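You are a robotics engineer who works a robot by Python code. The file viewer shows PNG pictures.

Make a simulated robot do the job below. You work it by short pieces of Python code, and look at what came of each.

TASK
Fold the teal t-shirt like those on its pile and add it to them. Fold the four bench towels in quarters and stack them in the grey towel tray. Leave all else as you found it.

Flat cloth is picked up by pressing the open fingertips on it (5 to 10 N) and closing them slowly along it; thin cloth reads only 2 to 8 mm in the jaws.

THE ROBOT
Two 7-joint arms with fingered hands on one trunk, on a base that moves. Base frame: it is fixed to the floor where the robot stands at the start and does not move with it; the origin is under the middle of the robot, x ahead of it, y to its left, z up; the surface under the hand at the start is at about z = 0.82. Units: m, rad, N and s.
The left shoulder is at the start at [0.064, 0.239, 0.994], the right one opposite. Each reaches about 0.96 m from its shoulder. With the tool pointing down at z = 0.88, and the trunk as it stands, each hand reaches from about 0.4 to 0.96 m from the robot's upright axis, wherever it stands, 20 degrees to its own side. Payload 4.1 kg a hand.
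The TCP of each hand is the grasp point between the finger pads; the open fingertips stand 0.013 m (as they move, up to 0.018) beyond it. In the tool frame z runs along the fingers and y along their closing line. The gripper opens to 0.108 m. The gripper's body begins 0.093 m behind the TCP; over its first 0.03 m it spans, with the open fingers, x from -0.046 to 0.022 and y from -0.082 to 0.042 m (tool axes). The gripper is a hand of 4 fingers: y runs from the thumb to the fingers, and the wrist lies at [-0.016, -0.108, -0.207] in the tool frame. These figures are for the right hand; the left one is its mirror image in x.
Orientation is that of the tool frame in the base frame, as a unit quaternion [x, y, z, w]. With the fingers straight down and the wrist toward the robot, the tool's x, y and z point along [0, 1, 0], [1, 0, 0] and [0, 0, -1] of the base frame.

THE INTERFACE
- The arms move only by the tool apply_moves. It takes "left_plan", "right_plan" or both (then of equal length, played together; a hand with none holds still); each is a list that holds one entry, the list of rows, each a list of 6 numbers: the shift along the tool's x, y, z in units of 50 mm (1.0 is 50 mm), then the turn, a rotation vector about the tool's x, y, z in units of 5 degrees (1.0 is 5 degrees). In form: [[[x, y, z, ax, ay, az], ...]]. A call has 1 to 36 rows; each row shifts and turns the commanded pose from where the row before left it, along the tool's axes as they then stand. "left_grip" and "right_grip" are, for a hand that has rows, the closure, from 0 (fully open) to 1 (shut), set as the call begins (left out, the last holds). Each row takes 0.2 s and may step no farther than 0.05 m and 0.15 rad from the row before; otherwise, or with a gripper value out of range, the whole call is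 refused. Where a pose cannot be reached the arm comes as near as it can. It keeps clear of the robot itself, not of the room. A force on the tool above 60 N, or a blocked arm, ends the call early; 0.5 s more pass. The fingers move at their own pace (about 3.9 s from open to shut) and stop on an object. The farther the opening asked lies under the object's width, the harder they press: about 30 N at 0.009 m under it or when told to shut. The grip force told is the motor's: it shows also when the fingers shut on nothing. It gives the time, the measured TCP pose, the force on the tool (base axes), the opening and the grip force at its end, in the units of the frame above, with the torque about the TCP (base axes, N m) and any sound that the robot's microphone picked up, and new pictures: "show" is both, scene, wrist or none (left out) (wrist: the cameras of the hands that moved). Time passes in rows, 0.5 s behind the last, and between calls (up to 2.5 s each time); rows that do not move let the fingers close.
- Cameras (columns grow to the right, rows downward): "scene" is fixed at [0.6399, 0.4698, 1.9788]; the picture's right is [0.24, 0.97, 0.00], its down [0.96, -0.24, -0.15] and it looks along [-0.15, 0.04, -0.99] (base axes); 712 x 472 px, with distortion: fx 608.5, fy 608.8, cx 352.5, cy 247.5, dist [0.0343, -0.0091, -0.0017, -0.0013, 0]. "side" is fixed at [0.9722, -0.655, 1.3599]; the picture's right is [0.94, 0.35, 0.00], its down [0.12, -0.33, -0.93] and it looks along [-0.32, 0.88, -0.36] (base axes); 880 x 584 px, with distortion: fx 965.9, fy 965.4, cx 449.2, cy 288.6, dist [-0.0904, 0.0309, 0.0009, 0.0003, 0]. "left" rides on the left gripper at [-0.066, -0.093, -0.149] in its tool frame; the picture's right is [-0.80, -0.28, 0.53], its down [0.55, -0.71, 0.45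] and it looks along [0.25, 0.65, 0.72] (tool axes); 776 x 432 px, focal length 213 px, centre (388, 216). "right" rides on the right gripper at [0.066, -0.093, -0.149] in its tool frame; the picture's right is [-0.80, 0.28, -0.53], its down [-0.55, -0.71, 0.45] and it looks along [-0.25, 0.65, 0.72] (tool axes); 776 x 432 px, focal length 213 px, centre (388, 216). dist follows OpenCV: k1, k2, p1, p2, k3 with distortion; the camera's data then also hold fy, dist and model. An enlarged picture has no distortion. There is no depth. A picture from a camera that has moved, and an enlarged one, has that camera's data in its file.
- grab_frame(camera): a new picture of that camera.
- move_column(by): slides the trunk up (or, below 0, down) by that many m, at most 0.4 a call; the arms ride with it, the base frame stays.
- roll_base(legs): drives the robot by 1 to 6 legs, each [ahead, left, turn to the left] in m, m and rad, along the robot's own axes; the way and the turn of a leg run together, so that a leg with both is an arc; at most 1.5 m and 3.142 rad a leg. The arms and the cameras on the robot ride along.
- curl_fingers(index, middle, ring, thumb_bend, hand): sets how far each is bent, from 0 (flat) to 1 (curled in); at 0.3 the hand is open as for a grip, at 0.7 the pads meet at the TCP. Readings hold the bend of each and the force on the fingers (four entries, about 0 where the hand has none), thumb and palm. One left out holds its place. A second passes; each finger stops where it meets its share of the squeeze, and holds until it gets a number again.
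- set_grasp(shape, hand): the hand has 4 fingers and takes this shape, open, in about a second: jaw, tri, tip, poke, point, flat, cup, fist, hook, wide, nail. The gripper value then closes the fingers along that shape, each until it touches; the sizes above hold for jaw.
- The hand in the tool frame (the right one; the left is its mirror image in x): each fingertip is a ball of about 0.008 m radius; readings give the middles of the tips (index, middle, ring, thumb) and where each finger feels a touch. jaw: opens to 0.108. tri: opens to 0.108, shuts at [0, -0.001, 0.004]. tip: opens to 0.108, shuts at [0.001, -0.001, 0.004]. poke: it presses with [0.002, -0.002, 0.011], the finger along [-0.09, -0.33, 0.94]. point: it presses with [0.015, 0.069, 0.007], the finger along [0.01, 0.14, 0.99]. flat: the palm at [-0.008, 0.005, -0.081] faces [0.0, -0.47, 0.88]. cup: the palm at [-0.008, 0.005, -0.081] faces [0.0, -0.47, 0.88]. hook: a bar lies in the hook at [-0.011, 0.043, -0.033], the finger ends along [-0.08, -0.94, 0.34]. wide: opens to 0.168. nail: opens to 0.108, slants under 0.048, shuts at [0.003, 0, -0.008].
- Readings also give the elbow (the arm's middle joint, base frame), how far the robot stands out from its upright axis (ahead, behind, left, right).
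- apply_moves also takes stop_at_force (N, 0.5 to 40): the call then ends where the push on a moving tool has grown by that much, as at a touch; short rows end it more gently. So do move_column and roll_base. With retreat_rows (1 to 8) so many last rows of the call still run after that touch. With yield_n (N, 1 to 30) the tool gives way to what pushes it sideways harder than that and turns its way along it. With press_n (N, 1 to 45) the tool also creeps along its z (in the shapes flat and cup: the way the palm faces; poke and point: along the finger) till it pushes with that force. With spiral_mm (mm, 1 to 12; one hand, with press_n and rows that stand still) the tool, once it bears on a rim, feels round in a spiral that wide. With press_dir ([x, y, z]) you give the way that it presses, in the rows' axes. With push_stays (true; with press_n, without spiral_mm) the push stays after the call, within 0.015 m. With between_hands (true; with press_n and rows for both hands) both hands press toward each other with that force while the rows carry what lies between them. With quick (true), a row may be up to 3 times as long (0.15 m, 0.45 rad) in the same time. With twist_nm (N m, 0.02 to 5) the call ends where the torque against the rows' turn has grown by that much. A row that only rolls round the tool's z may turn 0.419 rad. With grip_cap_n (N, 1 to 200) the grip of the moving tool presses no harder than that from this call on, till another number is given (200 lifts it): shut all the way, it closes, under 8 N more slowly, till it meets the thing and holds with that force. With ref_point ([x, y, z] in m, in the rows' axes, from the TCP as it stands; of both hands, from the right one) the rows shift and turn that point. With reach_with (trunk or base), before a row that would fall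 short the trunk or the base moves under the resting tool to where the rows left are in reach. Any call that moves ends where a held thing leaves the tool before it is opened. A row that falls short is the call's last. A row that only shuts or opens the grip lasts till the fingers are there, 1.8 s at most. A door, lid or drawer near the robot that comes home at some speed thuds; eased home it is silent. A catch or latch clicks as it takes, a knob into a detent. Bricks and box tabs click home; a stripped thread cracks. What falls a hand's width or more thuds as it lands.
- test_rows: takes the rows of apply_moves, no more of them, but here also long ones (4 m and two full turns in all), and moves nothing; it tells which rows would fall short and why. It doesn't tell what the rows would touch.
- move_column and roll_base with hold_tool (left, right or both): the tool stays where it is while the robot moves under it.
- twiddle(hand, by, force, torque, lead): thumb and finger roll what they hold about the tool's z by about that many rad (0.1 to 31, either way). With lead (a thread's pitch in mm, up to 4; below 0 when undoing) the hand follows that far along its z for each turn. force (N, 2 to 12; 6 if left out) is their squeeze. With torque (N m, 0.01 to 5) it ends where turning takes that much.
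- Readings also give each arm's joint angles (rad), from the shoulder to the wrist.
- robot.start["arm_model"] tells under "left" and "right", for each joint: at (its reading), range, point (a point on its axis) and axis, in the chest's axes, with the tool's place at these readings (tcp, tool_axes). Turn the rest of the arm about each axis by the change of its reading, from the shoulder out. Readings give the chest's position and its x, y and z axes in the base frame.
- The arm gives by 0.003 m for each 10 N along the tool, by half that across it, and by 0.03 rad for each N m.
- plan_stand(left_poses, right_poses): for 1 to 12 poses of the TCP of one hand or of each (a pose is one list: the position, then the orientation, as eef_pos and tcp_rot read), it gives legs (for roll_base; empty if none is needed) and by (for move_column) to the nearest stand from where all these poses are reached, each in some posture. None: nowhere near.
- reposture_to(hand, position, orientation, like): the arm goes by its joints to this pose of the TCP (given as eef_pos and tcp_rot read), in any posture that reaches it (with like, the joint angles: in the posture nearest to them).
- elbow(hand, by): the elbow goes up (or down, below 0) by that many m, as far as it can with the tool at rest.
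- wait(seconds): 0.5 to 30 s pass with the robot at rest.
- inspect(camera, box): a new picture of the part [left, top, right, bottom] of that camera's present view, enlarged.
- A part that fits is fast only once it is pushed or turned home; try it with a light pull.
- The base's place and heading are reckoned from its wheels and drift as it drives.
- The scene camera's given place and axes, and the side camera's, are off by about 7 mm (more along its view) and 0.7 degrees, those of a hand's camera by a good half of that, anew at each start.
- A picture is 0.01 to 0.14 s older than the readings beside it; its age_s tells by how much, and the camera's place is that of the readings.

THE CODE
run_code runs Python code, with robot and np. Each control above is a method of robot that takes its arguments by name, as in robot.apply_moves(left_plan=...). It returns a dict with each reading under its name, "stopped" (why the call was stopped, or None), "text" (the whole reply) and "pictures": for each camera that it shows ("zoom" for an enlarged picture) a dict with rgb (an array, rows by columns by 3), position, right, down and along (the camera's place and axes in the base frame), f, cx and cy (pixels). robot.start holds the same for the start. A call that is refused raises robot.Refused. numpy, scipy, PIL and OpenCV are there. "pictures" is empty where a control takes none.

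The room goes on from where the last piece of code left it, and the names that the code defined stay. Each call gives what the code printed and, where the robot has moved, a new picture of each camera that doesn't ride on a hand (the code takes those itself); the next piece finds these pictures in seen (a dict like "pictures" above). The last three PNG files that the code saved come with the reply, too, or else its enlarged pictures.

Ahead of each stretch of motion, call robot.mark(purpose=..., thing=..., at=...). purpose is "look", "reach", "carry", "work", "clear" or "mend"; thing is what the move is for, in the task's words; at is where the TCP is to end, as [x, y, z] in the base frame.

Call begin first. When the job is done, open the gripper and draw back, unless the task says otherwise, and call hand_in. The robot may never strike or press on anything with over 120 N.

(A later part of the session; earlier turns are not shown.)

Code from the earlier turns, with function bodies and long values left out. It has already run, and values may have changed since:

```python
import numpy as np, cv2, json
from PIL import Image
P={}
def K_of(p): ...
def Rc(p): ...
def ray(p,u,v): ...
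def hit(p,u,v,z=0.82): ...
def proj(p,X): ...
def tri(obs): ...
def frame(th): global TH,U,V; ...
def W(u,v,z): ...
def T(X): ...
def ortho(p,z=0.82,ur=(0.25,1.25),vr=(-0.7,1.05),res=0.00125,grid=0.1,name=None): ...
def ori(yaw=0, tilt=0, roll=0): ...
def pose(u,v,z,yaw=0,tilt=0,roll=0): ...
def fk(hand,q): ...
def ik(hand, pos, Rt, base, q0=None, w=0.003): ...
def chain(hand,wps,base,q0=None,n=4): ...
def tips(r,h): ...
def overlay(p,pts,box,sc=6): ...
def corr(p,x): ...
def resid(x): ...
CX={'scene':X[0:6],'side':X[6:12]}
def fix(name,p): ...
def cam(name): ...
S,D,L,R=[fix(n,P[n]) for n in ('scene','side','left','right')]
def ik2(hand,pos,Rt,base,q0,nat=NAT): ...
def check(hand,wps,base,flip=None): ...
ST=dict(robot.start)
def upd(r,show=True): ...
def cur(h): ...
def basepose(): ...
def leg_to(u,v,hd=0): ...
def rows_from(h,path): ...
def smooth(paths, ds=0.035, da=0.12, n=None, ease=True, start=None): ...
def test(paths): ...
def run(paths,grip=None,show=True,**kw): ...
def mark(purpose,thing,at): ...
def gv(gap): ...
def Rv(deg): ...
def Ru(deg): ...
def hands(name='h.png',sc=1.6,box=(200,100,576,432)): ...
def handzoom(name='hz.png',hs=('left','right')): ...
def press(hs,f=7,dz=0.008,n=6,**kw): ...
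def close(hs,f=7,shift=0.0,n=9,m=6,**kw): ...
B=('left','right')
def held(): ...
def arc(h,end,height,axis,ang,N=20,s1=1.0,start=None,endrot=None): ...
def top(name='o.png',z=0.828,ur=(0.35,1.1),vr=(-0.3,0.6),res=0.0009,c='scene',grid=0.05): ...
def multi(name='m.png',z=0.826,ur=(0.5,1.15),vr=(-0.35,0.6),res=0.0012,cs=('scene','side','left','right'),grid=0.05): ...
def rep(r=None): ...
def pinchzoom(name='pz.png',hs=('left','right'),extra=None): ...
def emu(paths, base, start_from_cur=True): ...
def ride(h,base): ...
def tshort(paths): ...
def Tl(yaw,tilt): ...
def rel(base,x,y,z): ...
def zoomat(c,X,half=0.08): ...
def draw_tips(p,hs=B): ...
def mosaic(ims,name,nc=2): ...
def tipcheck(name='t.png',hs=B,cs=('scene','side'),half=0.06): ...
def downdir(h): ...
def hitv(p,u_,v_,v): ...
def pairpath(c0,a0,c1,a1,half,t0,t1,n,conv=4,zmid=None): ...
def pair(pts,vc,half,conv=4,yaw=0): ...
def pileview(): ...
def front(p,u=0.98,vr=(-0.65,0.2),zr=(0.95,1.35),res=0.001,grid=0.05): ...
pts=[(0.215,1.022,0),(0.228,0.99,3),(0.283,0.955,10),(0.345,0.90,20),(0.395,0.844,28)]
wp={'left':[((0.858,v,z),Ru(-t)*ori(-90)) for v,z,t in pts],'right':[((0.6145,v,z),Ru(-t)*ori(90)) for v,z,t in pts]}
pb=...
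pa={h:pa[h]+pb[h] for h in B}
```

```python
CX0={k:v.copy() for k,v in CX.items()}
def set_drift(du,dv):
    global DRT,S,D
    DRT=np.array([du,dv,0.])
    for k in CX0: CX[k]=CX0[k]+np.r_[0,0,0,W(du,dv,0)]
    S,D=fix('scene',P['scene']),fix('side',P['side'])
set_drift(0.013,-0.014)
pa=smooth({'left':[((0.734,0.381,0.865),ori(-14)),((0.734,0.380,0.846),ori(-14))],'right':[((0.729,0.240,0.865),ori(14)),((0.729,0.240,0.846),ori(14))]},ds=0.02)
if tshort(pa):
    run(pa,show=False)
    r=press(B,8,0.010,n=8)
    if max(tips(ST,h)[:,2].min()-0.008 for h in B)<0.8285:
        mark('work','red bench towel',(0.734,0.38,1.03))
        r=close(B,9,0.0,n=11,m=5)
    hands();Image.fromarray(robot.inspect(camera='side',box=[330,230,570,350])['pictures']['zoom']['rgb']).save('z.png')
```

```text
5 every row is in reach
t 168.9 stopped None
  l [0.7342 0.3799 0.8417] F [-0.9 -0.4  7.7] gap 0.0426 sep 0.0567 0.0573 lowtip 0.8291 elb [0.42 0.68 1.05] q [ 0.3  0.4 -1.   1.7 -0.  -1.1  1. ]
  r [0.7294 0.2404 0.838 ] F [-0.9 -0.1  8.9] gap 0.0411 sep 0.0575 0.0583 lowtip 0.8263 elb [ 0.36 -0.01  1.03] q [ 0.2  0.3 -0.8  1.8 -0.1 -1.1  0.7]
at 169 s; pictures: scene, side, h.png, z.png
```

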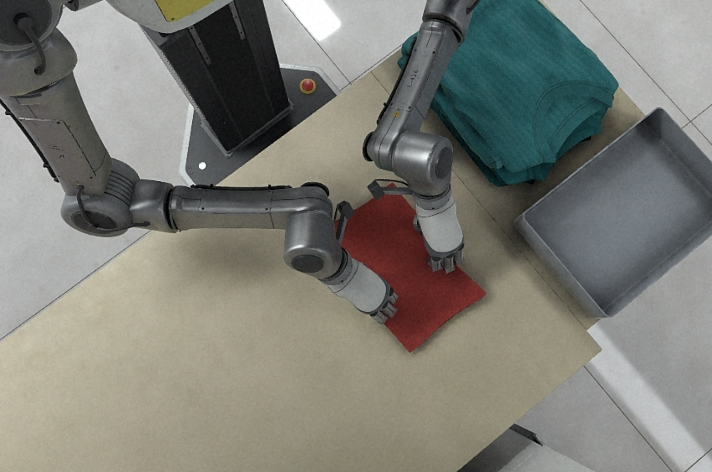

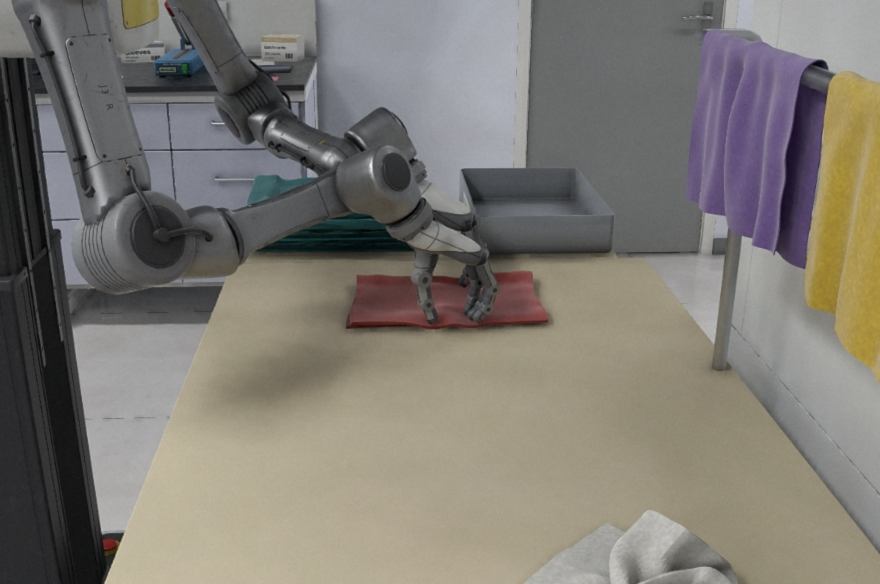

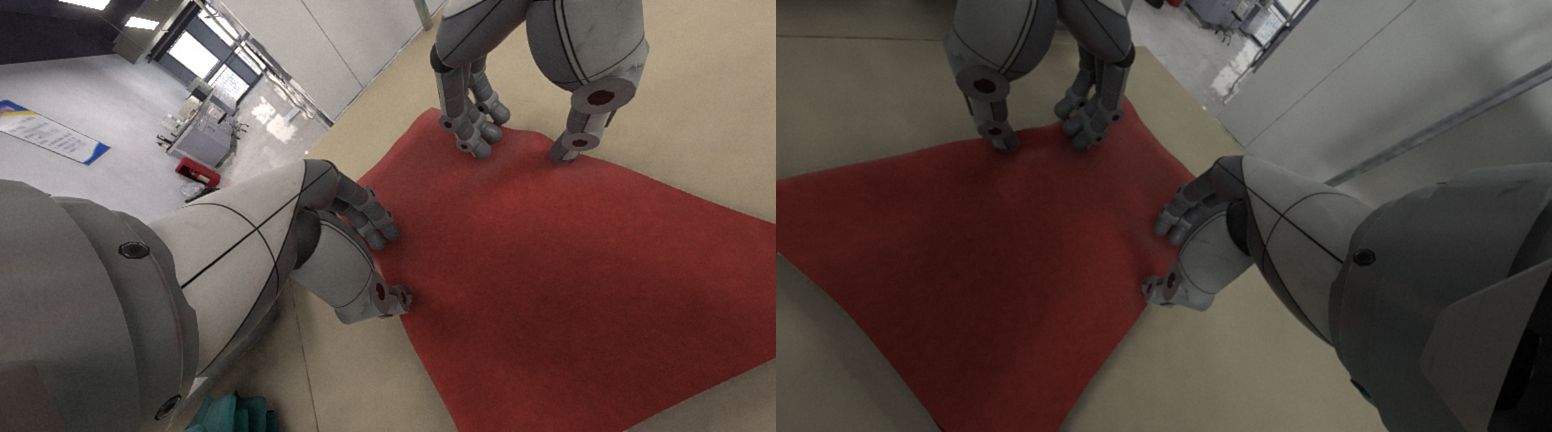

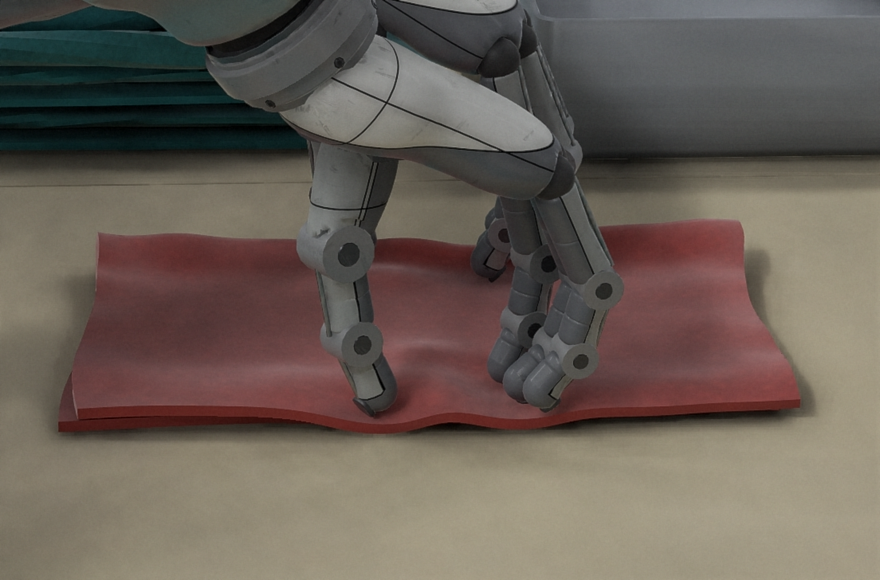

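```python
mark('work','red bench towel',(0.734,0.38,1.03))
r=close(B,10,0.0,n=11,m=5)
hands();Image.fromarray(robot.inspect(camera='side',box=[330,230,570,350])['pictures']['zoom']['rgb']).save('z.png')
```

```text
t 174.0 stopped None
  l [0.7344 0.3803 0.838 ] F [-1.7  1.3 10. ] gap 0.0 sep 0.0040 -0.0010 lowtip 0.8257 elb [0.42 0.68 1.05] q [ 0.3  0.4 -1.   1.7 -0.  -1.1  1. ]
  r [0.7297 0.2409 0.8378] F [-1.7  0.2  9.7] gap 0.0005 sep 0.0174 0.0152 lowtip 0.8252 elb [ 0.36 -0.01  1.03] q [ 0.2  0.3 -0.8  1.8 -0.1 -1.1  0.7]
at 174 s; pictures: scene, side, h.png, z.png
```

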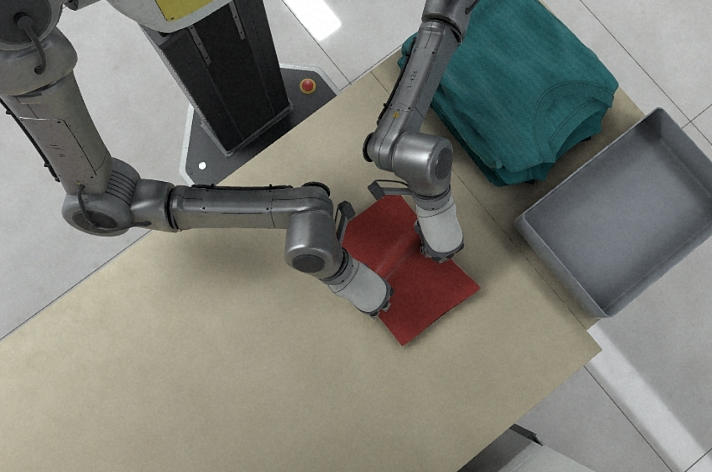

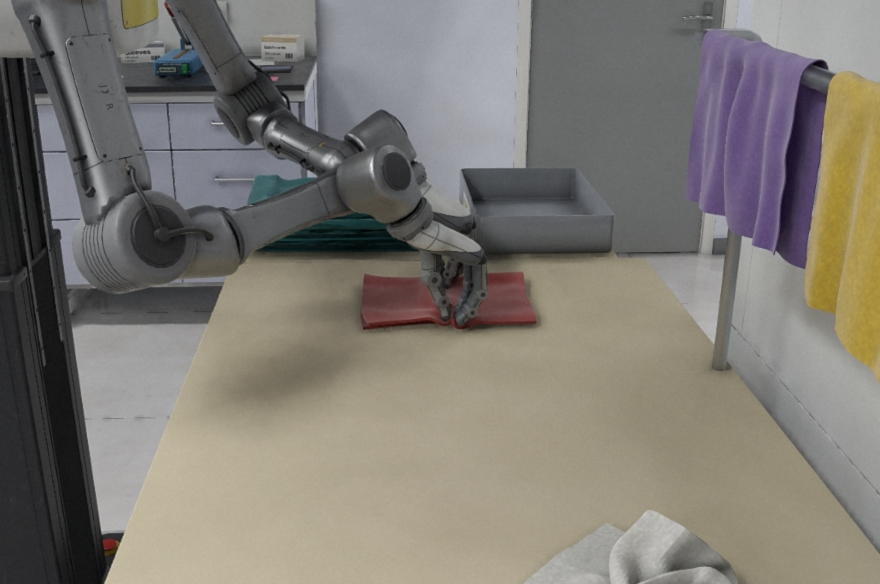

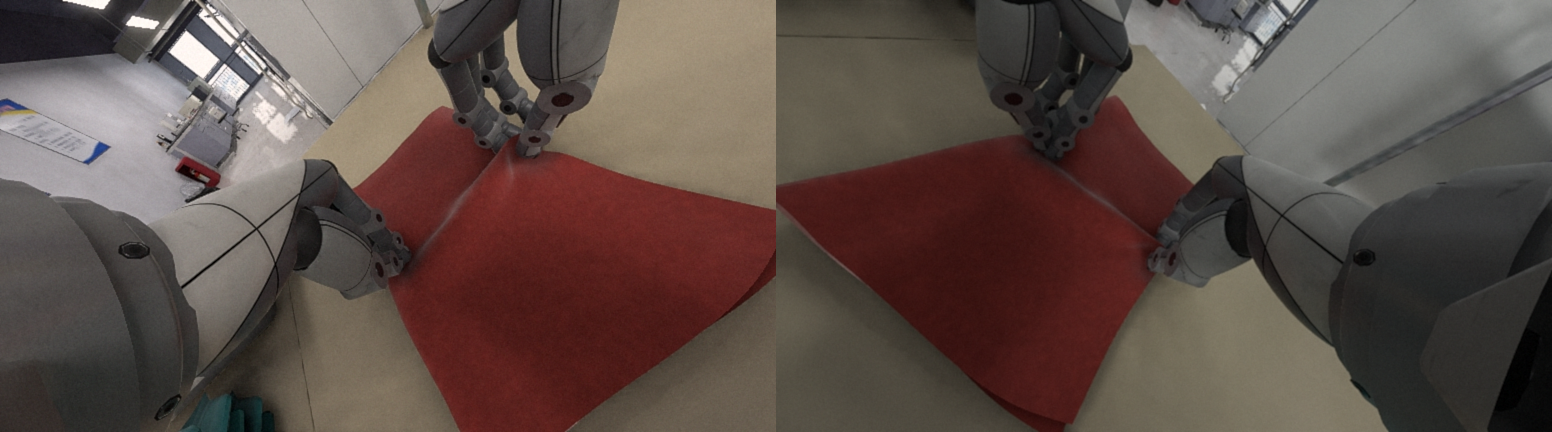

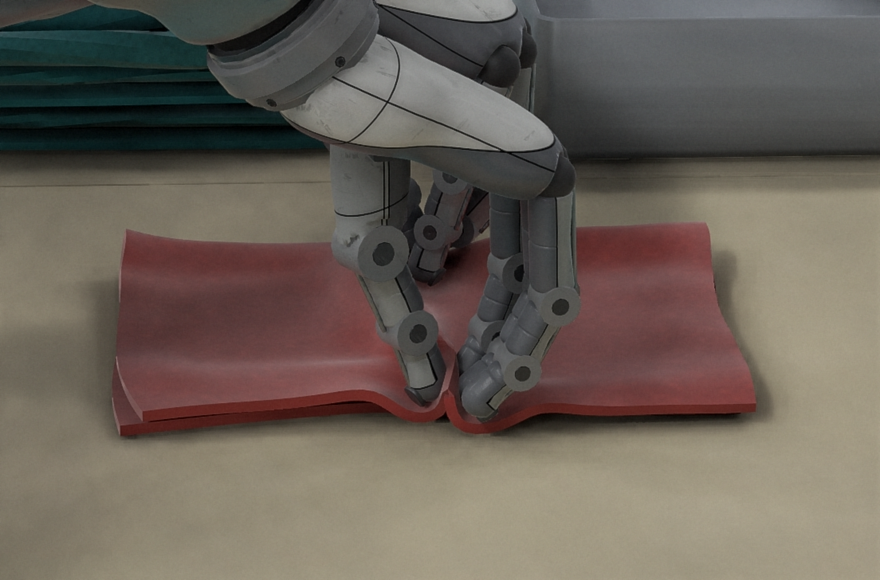

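```python
mark('mend','red bench towel',(0.734,0.376,0.837))
run(smooth({'left':[((0.734,0.378,0.852),ori(-10)),((0.734,0.376,0.848),ori(-8))]},n=7,ease=False),grip={'left':gv(0.036)},show=False)
r=press(('left',),12,0.010,n=8)
pinchzoom(hs=('left',),name='a.png')
Image.fromarray(robot.inspect(camera='right',box=[200,80,360,200])['pictures']['zoom']['rgb']).save('z.png')
```

```text
t 178.0 stopped None
  l [0.7346 0.3756 0.8385] F [ 2.1 -0.5 10.6] gap 0.033 sep 0.0426 0.0443 lowtip 0.8262 elb [0.41 0.66 1.04] q [ 0.3  0.3 -1.   1.7 -0.1 -1.2  1. ]
  r [0.7296 0.2409 0.8376] F [-0.7 -0.5 11.1] gap 0.0005 sep 0.0174 0.0152 lowtip 0.8250 elb [ 0.36 -0.01  1.03] q [ 0.2  0.3 -0.8  1.8 -0.1 -1.1  0.7]
at 178 s; pictures: scene, side, a.png, z.png
```

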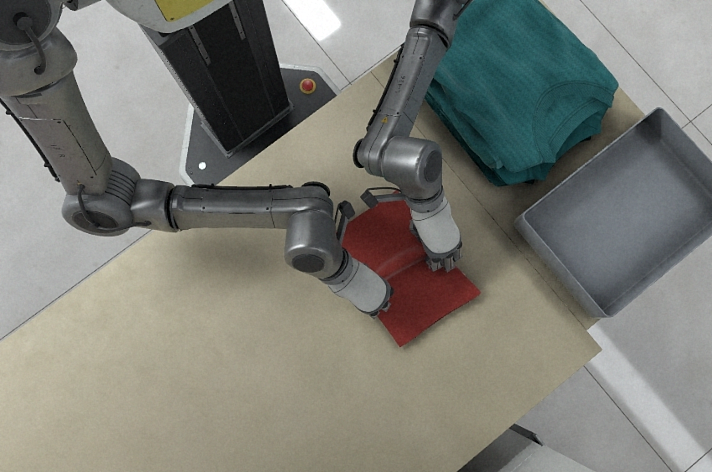

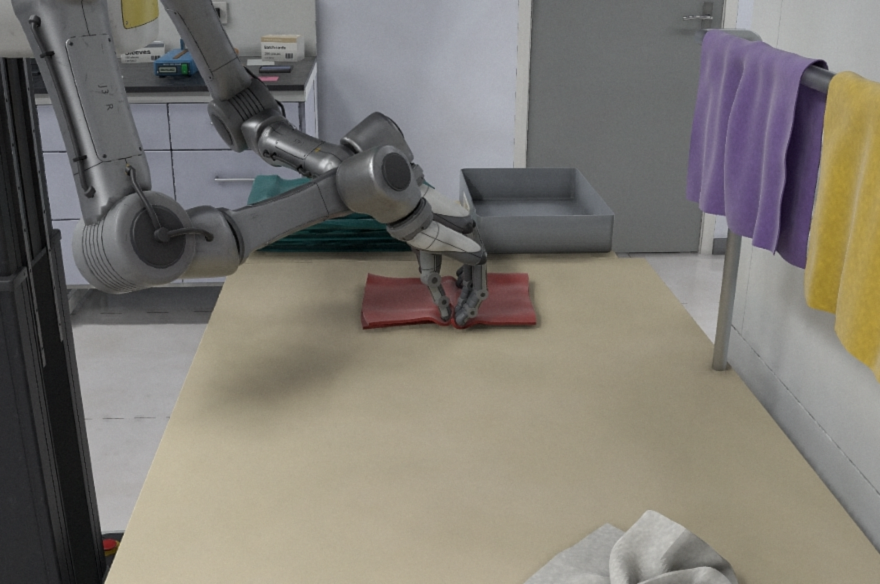

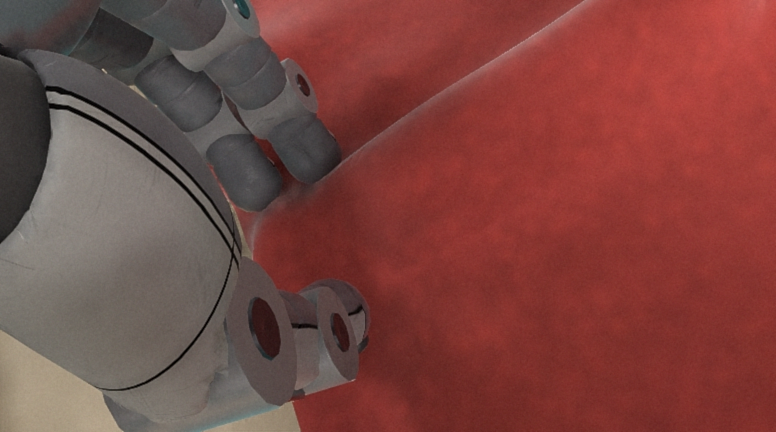

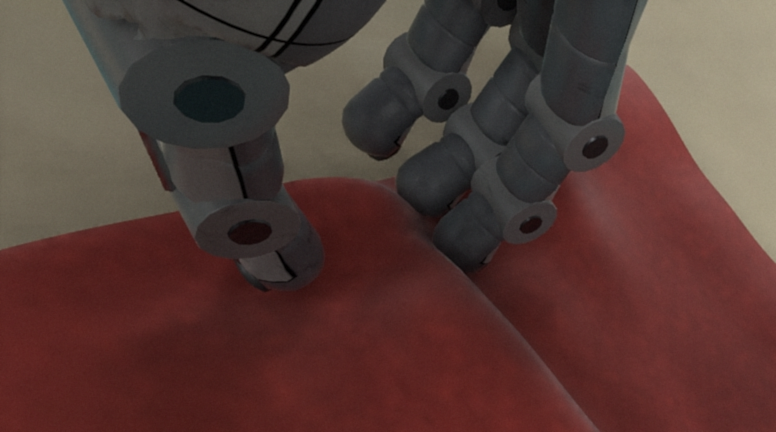

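```python
print([np.round(T(x),4) for x in tips(ST,'left')])
r=close(('left',),12,0.0,n=9,m=5)
pinchzoom(hs=('left',),name='a.png')
Image.fromarray(robot.inspect(camera='right',box=[200,80,360,200])['pictures']['zoom']['rgb']).save('z.png')
```

```text
[array([0.7558, 0.3637, 0.8342]), array([0.7602, 0.383 , 0.8364]), array([0.7593, 0.4006, 0.8385]), array([0.7151, 0.3802, 0.8373])]
t 180.5 stopped None
  l [0.7345 0.3742 0.8408] F [ 2.3 -2.5 13.9] gap 0.0042 sep 0.0133 0.0197 lowtip 0.8284 elb [0.41 0.66 1.04] q [ 0.3  0.3 -1.   1.7 -0.1 -1.2  1. ]
  r [0.7296 0.2409 0.8377] F [-0.1  0.1 10.7] gap 0.0005 sep 0.0174 0.0152 lowtip 0.8251 elb [ 0.36 -0.01  1.03] q [ 0.2  0.3 -0.8  1.8 -0.1 -1.1  0.7]
at 181 s; pictures: scene, side, a.png, z.png
```

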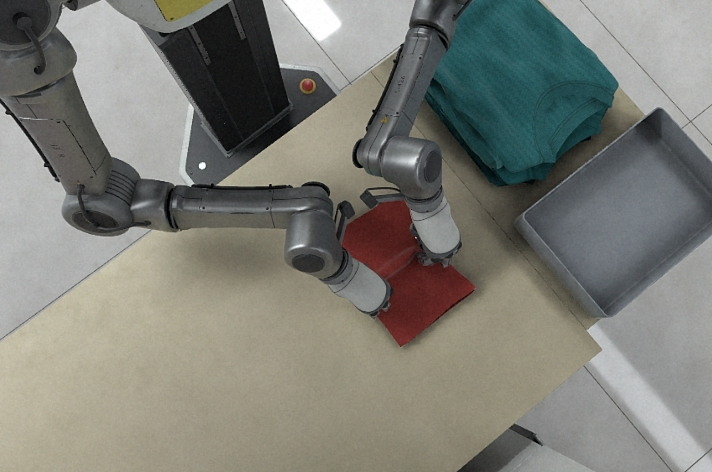

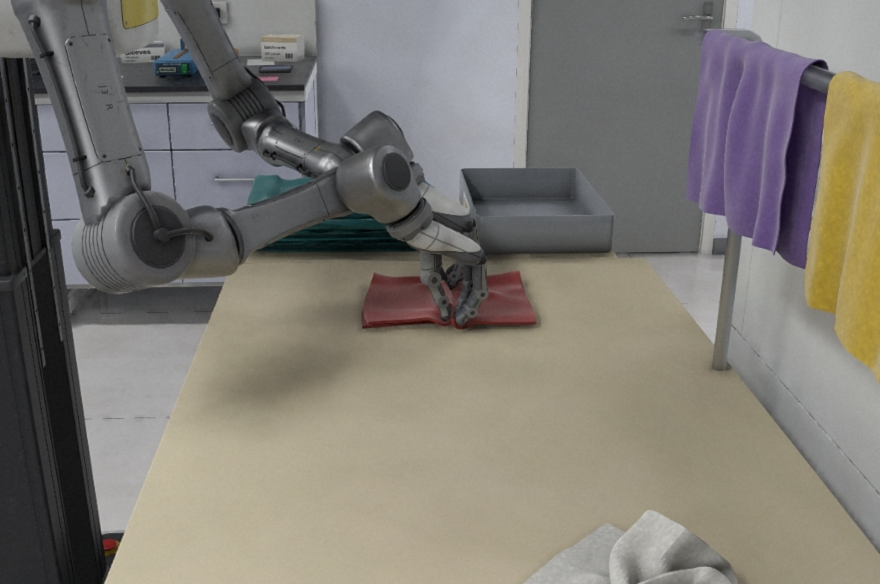

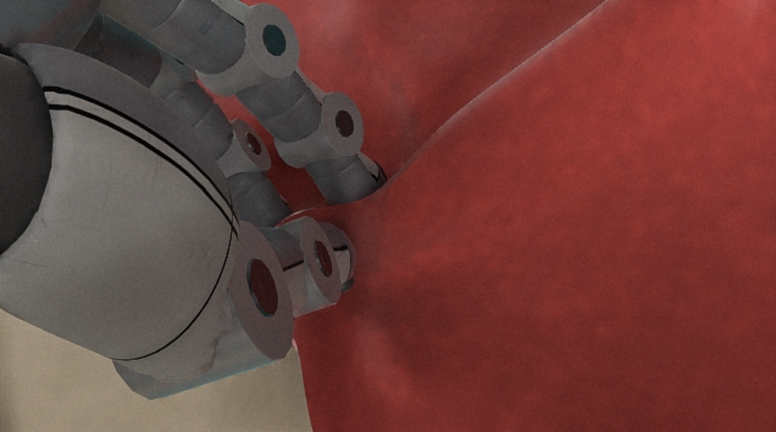

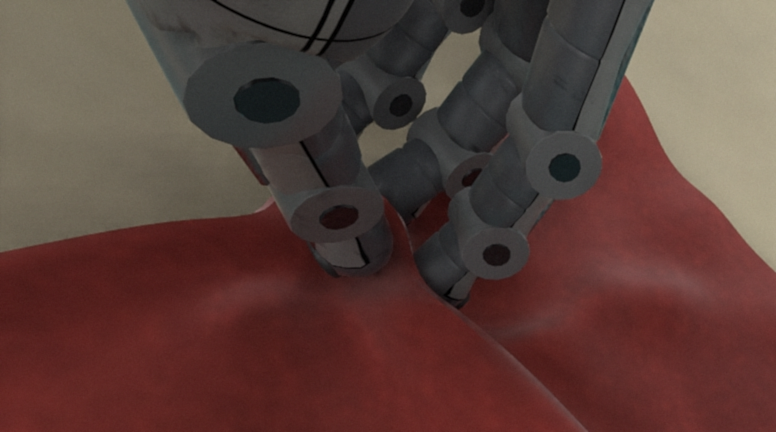

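```python
pa=smooth({'left':[((0.734,0.376,0.92),ori(-10)),((0.745,0.377,1.06),ori(-12))],'right':[((0.731,0.240,0.917),ori(13)),((0.745,0.240,1.057),ori(12))]},ds=0.028)
run(pa)
hands();Image.fromarray(robot.inspect(camera='side',box=[340,120,580,330])['pictures']['zoom']['rgb']).save('z.png')
for bt in [(0.273,0.456,18),(0.273,0.456,25),(0.26,0.45,30)]:
    st={h:ride(h,bt) for h in B};print(bt,st['left'][0],st['right'][0])
    wp=pair([(0.99,1.03,0),(0.998,0.96,0),(0.868,0.845,5),(0.868,1.0,0)],0.7045,0.0685,conv=12)
    tshort(emu(smooth(wp,ds=0.04,start=st),bt))
```

```text
t 183.0 stopped None
  l [0.7454 0.3776 1.0555] F [ 1.1 -1.3  1.5] gap 0.0003 sep 0.0141 0.0133 lowtip 1.0428 elb [0.49 0.66 1.09] q [ 0.5  0.4 -0.8  2.1  0.2 -1.7  0.9]
  r [0.7453 0.2399 1.0528] F [ 2.   1.8 -2.1] gap 0.0003 sep 0.0174 0.0152 lowtip 1.0401 elb [ 0.45 -0.    1.06] q [ 0.4  0.3 -0.7  2.2  0.2 -1.7  0.7]
(0.273, 0.456, 18) [0.7814 0.6693 1.0555] [0.8236 0.5381 1.0528]
19 every row is in reach
(0.273, 0.456, 25) [0.7516 0.7296 1.0555] [0.8095 0.6046 1.0528]
19 every row is in reach
(0.26, 0.45, 30) [0.713  0.7643 1.0555] [0.7815 0.6448 1.0528]
20 every row is in reach
at 185 s; pictures: scene, side, h.png, z.png
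```

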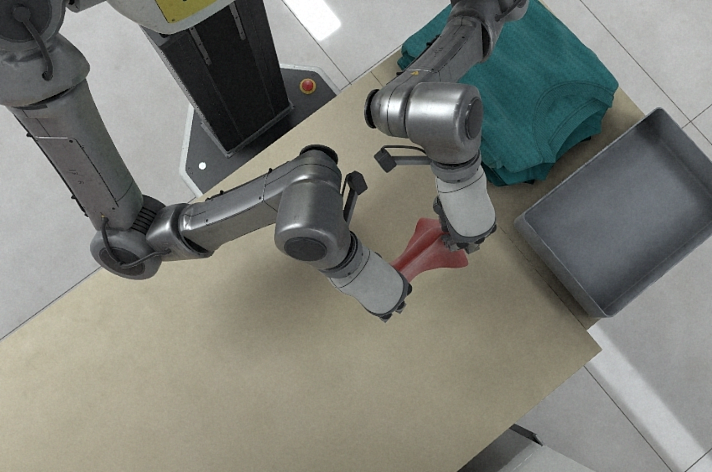

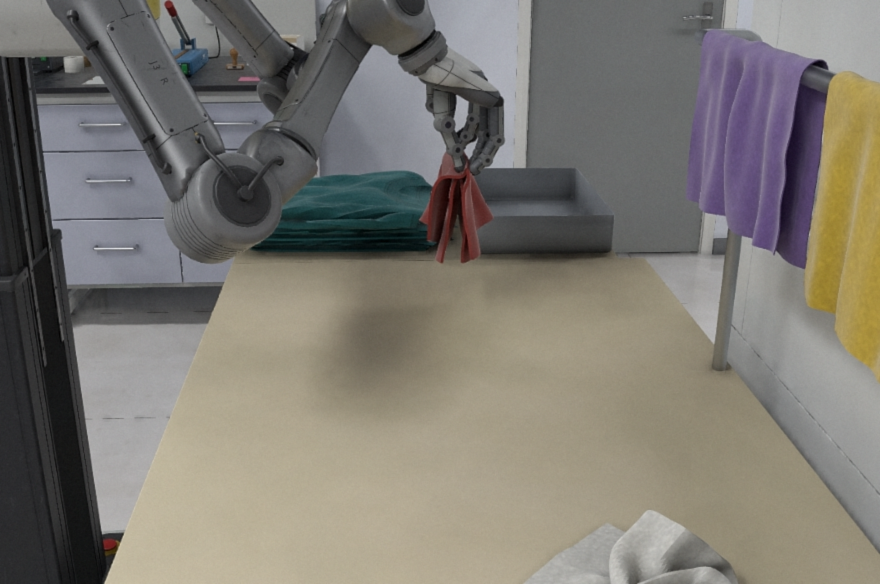

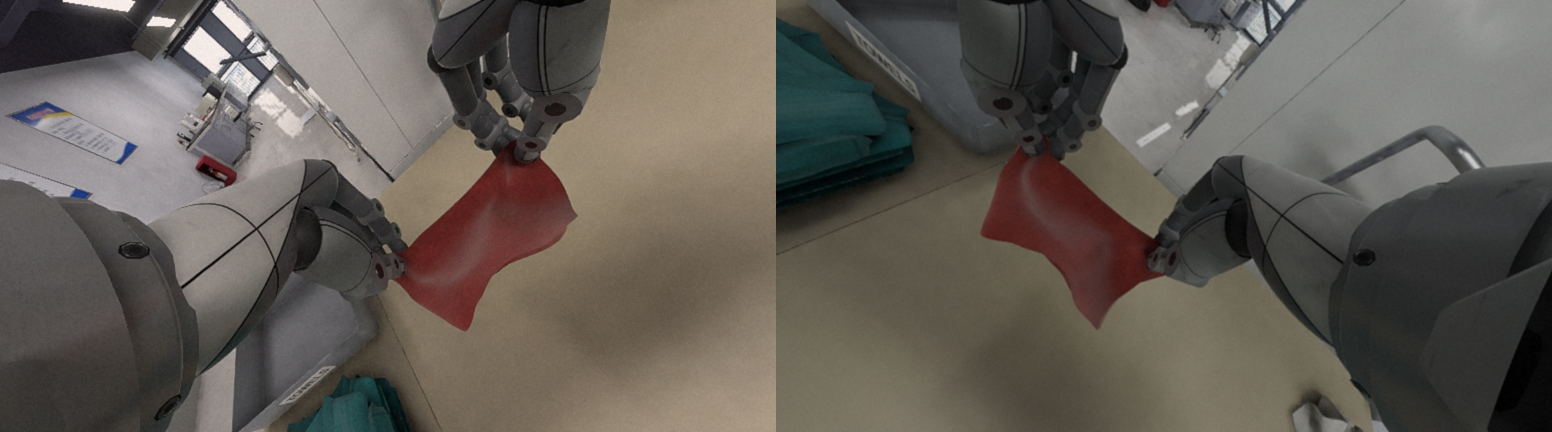

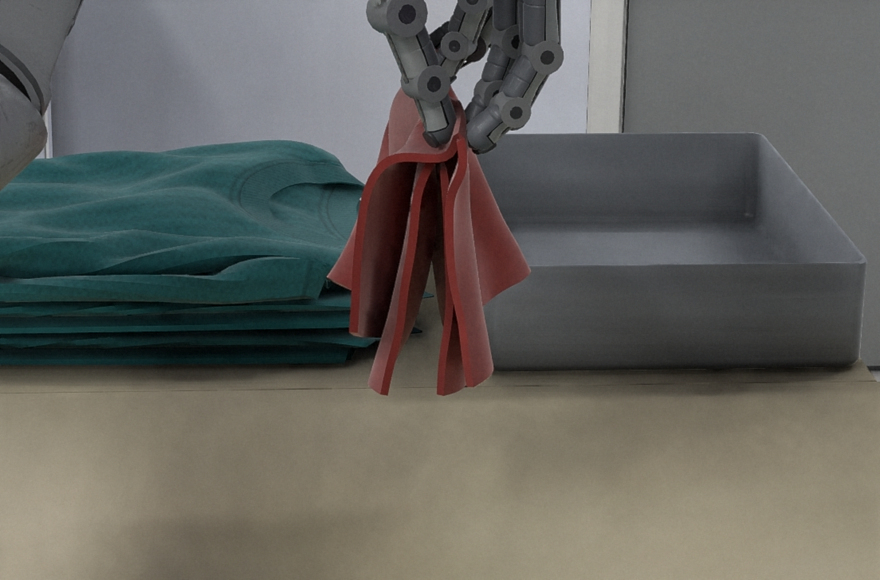

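```python
mark('carry','red bench towel',(0.868,0.773,0.845))
r=upd(robot.roll_base(legs=[leg_to(0.28,0.46,18)]));print(basepose())
ps=multi(z=0.891,ur=(0.6,1.2),vr=(0.35,1.0),res=0.0009,cs=('scene','side','left','right'));tipcheck()
```

```text
t 187.1 stopped None
  l [0.7919 0.6706 1.055 ] F [ 0.8 -2.6  2.9] gap 0.0 sep 0.0141 0.0136 lowtip 1.0424 elb [0.46 0.87 1.09] q [ 0.5  0.4 -0.8  2.1  0.2 -1.7  0.9]
  r [0.8326 0.5395 1.0525] F [ 0.   3.  -0.6] gap 0.0005 sep 0.0174 0.0152 lowtip 1.0397 elb [0.63 0.22 1.06] q [ 0.4  0.3 -0.7  2.2  0.2 -1.7  0.7]
(np.float64(0.27856078307391546), np.float64(0.4600397592961364), np.float64(17.683214824063178), 1.3892)
at 190 s; pictures: scene, side, m.png, t.png
```

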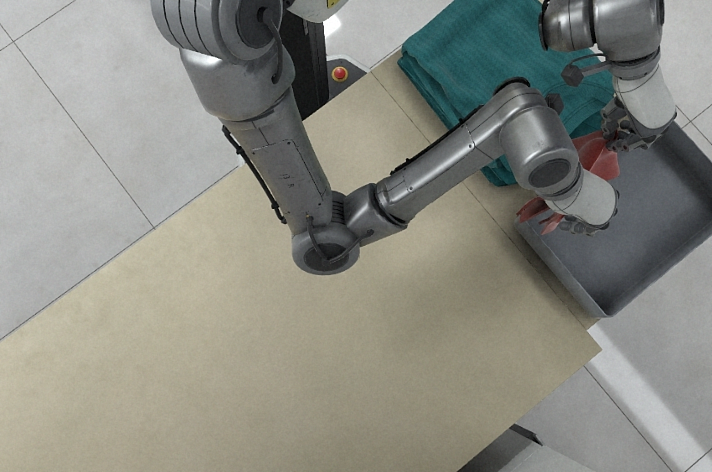

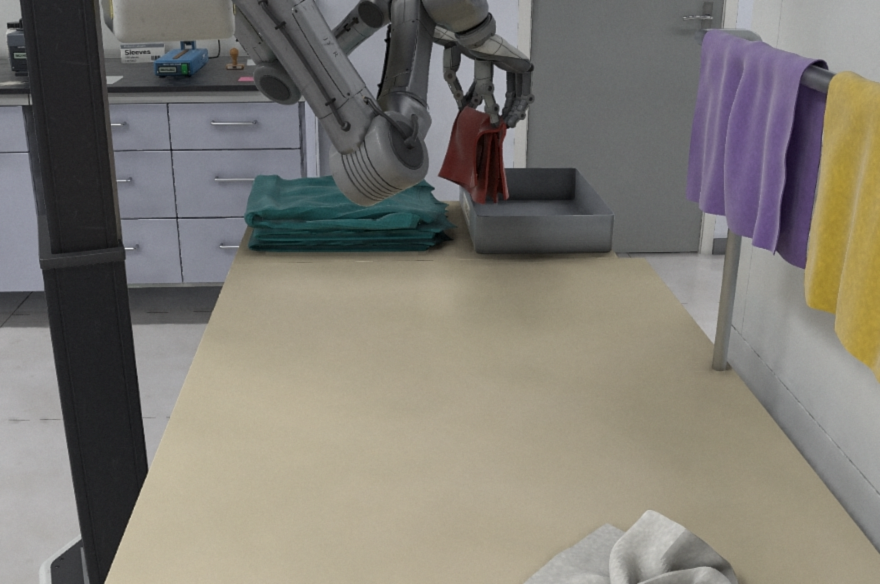

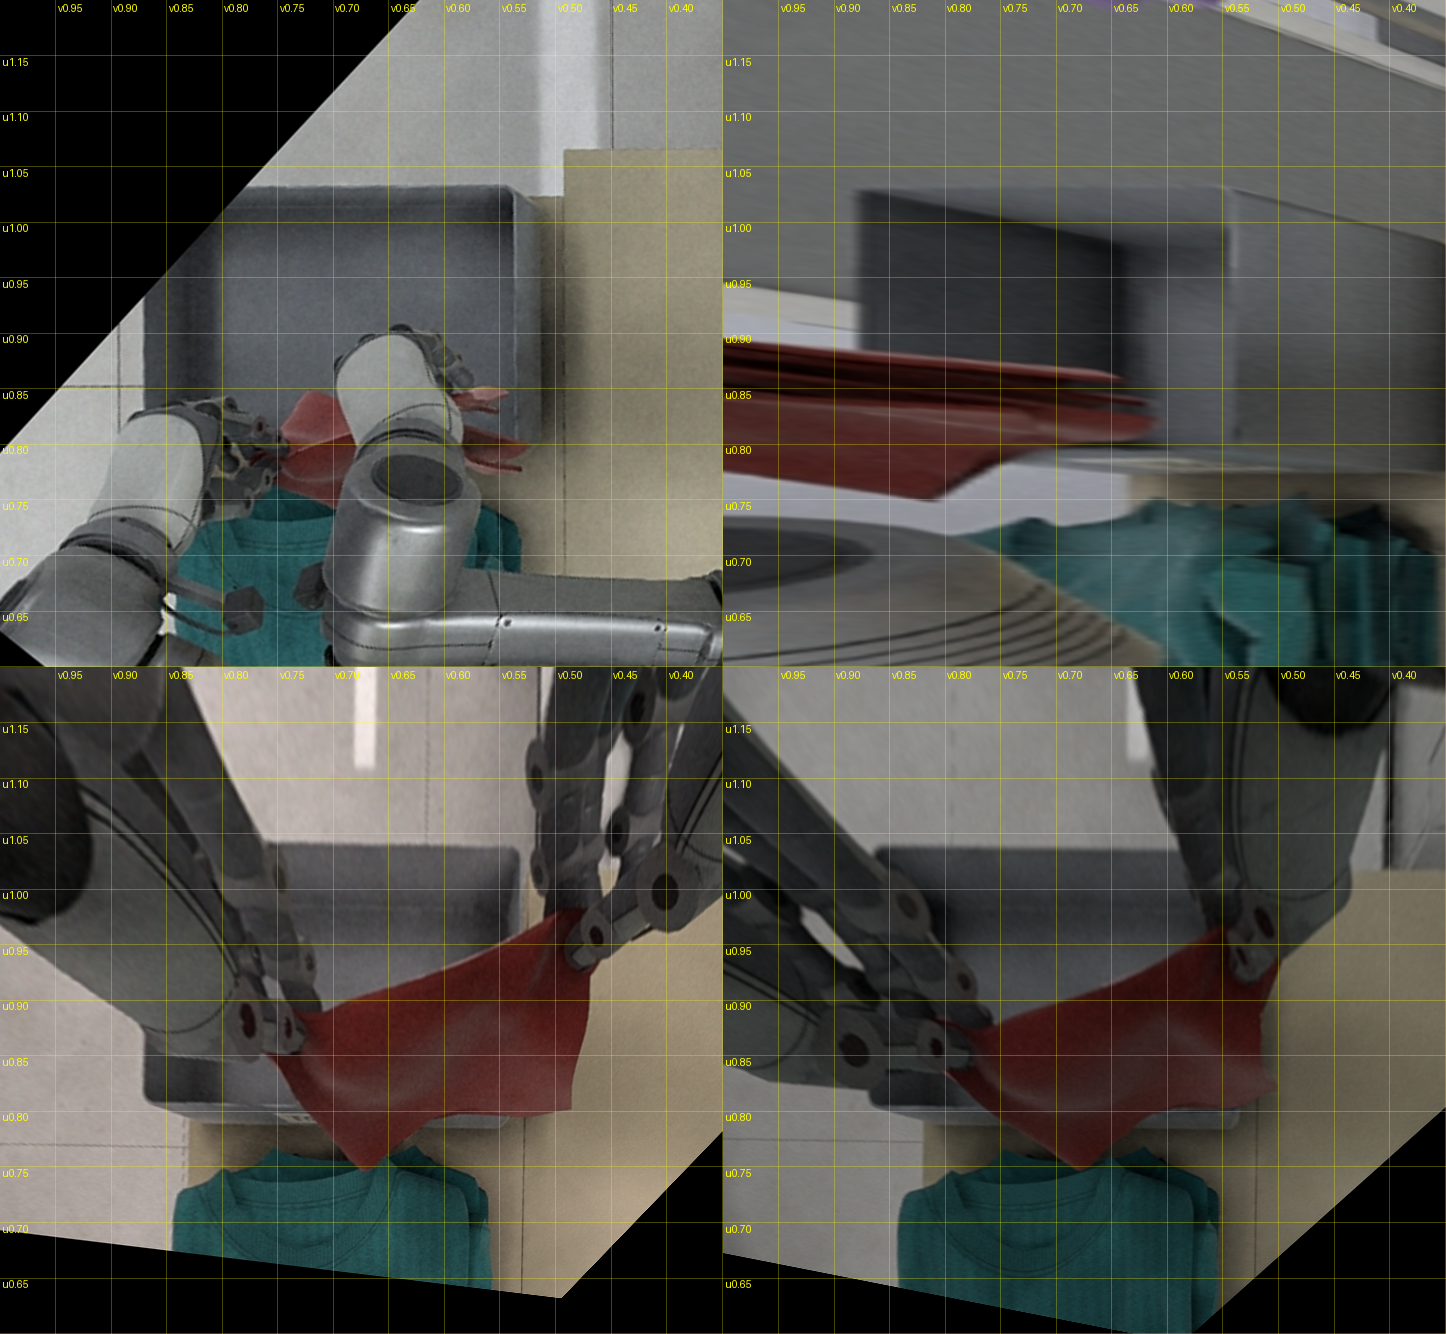

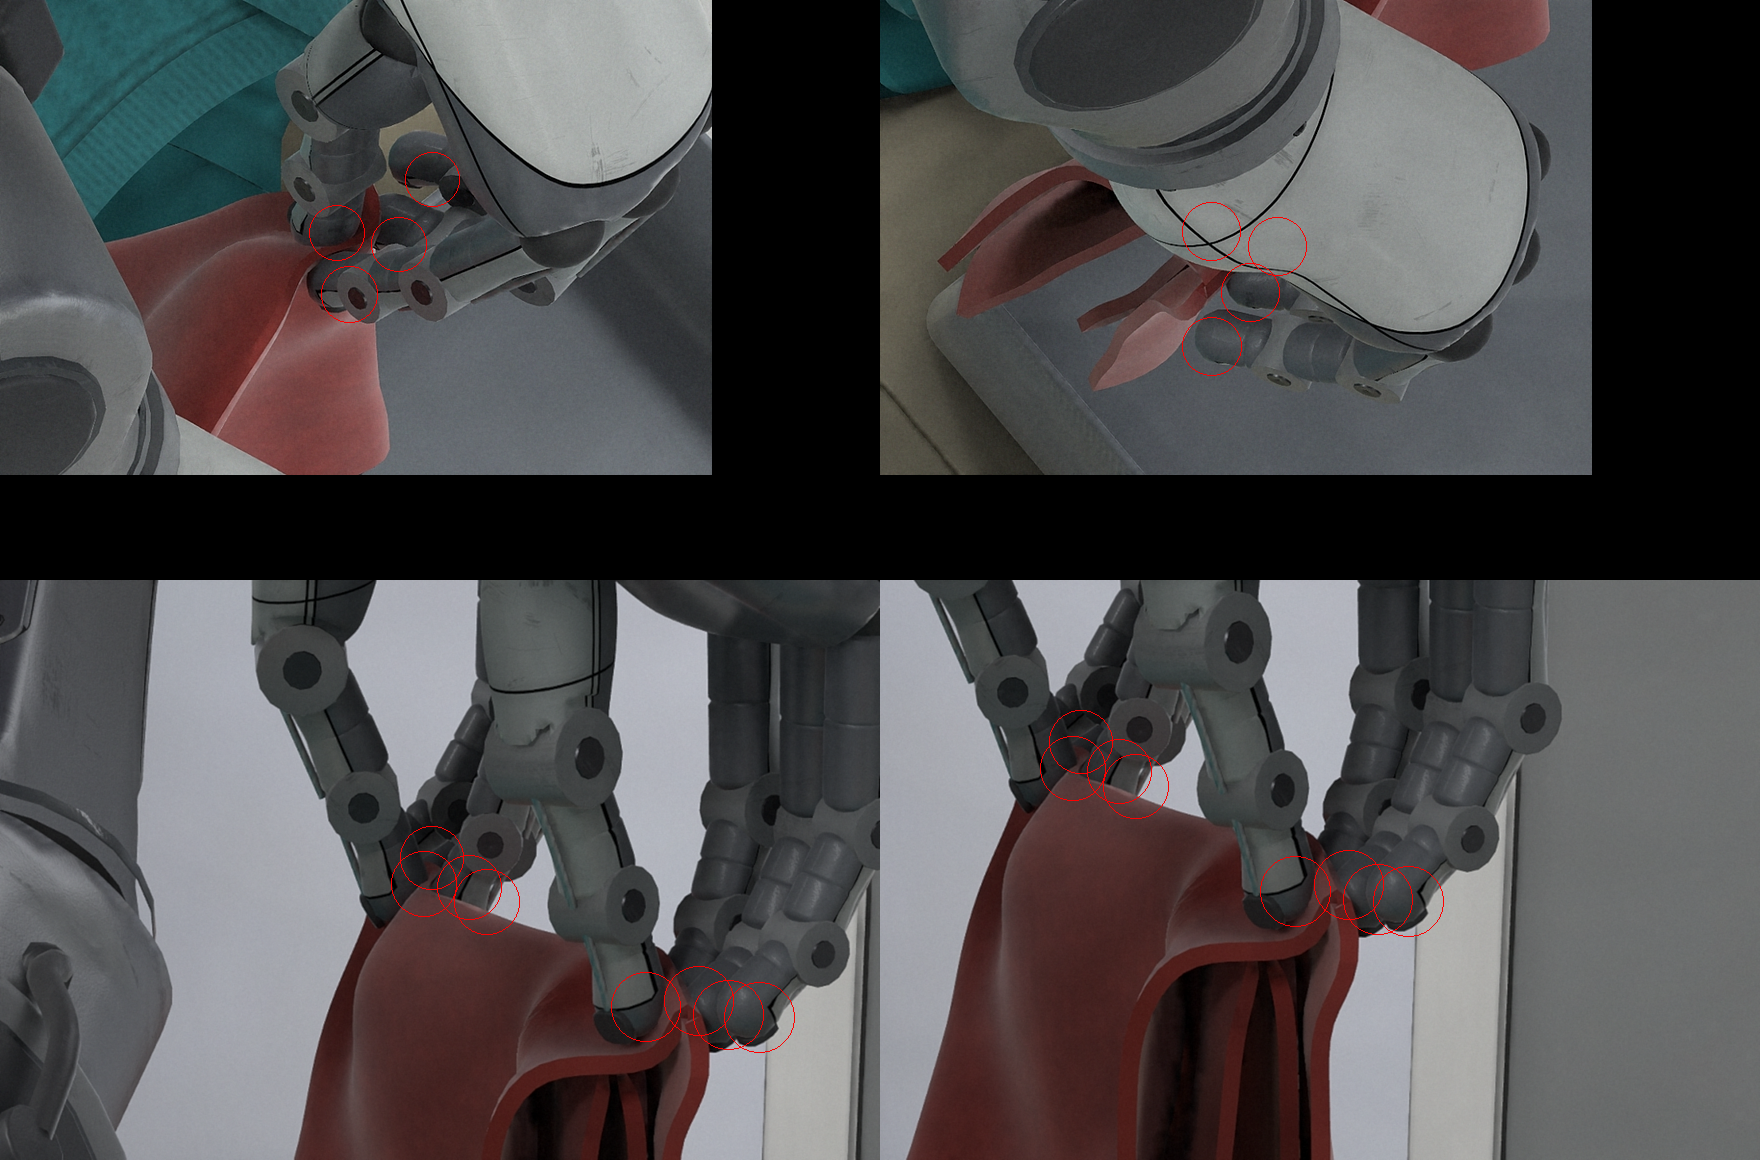

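```python
set_drift(0.017,-0.014)
def trayview(name='z.png'):
    mosaic([Image.fromarray(robot.inspect(camera='scene',box=[480,90,712,330])['pictures']['zoom']['rgb']),Image.fromarray(robot.inspect(camera='side',box=[440,110,680,270])['pictures']['zoom']['rgb'])],name)
VC=0.7035
wp=pair([(0.95,1.055,10),(1.07,1.04,24),(1.088,0.985,26),(1.04,0.95,25),(0.985,0.93,20)],VC,0.0695,conv=12)
wp['left'][0]=((0.94,0.745,1.055),ori(-5,10));wp['right'][0]=((0.957,0.607,1.055),ori(19,10))
pa=smooth(wp,ds=0.022)
pb=smooth(pair([(0.915,0.885,10),(0.875,0.85,5)],VC,0.0695,conv=12),ds=0.018,start={h:pa[h][-1] for h in B})
if tshort({h:pa[h]+pb[h] for h in B}):
    run(pa);trayview();hands()
```

```text
35 every row is in reach
t 196.2 stopped None
  l [0.9851 0.773  0.9293] F [-0.7 -4.1  1.3] gap 0.0 sep 0.0127 0.0116 lowtip 0.9173 elb [0.48 0.88 1.1 ] q [ 0.6  0.4 -0.7  1.3  0.4 -0.6  0.3]
  r [0.9849 0.6337 0.9295] F [ 0.9  2.9 -1.5] gap 0.0003 sep 0.0170 0.0148 lowtip 0.9164 elb [0.63 0.3  1.07] q [ 0.5  0.2 -0.8  1.3 -0.4 -1.1  1.2]
at 197 s; pictures: scene, side, z.png, h.png
```

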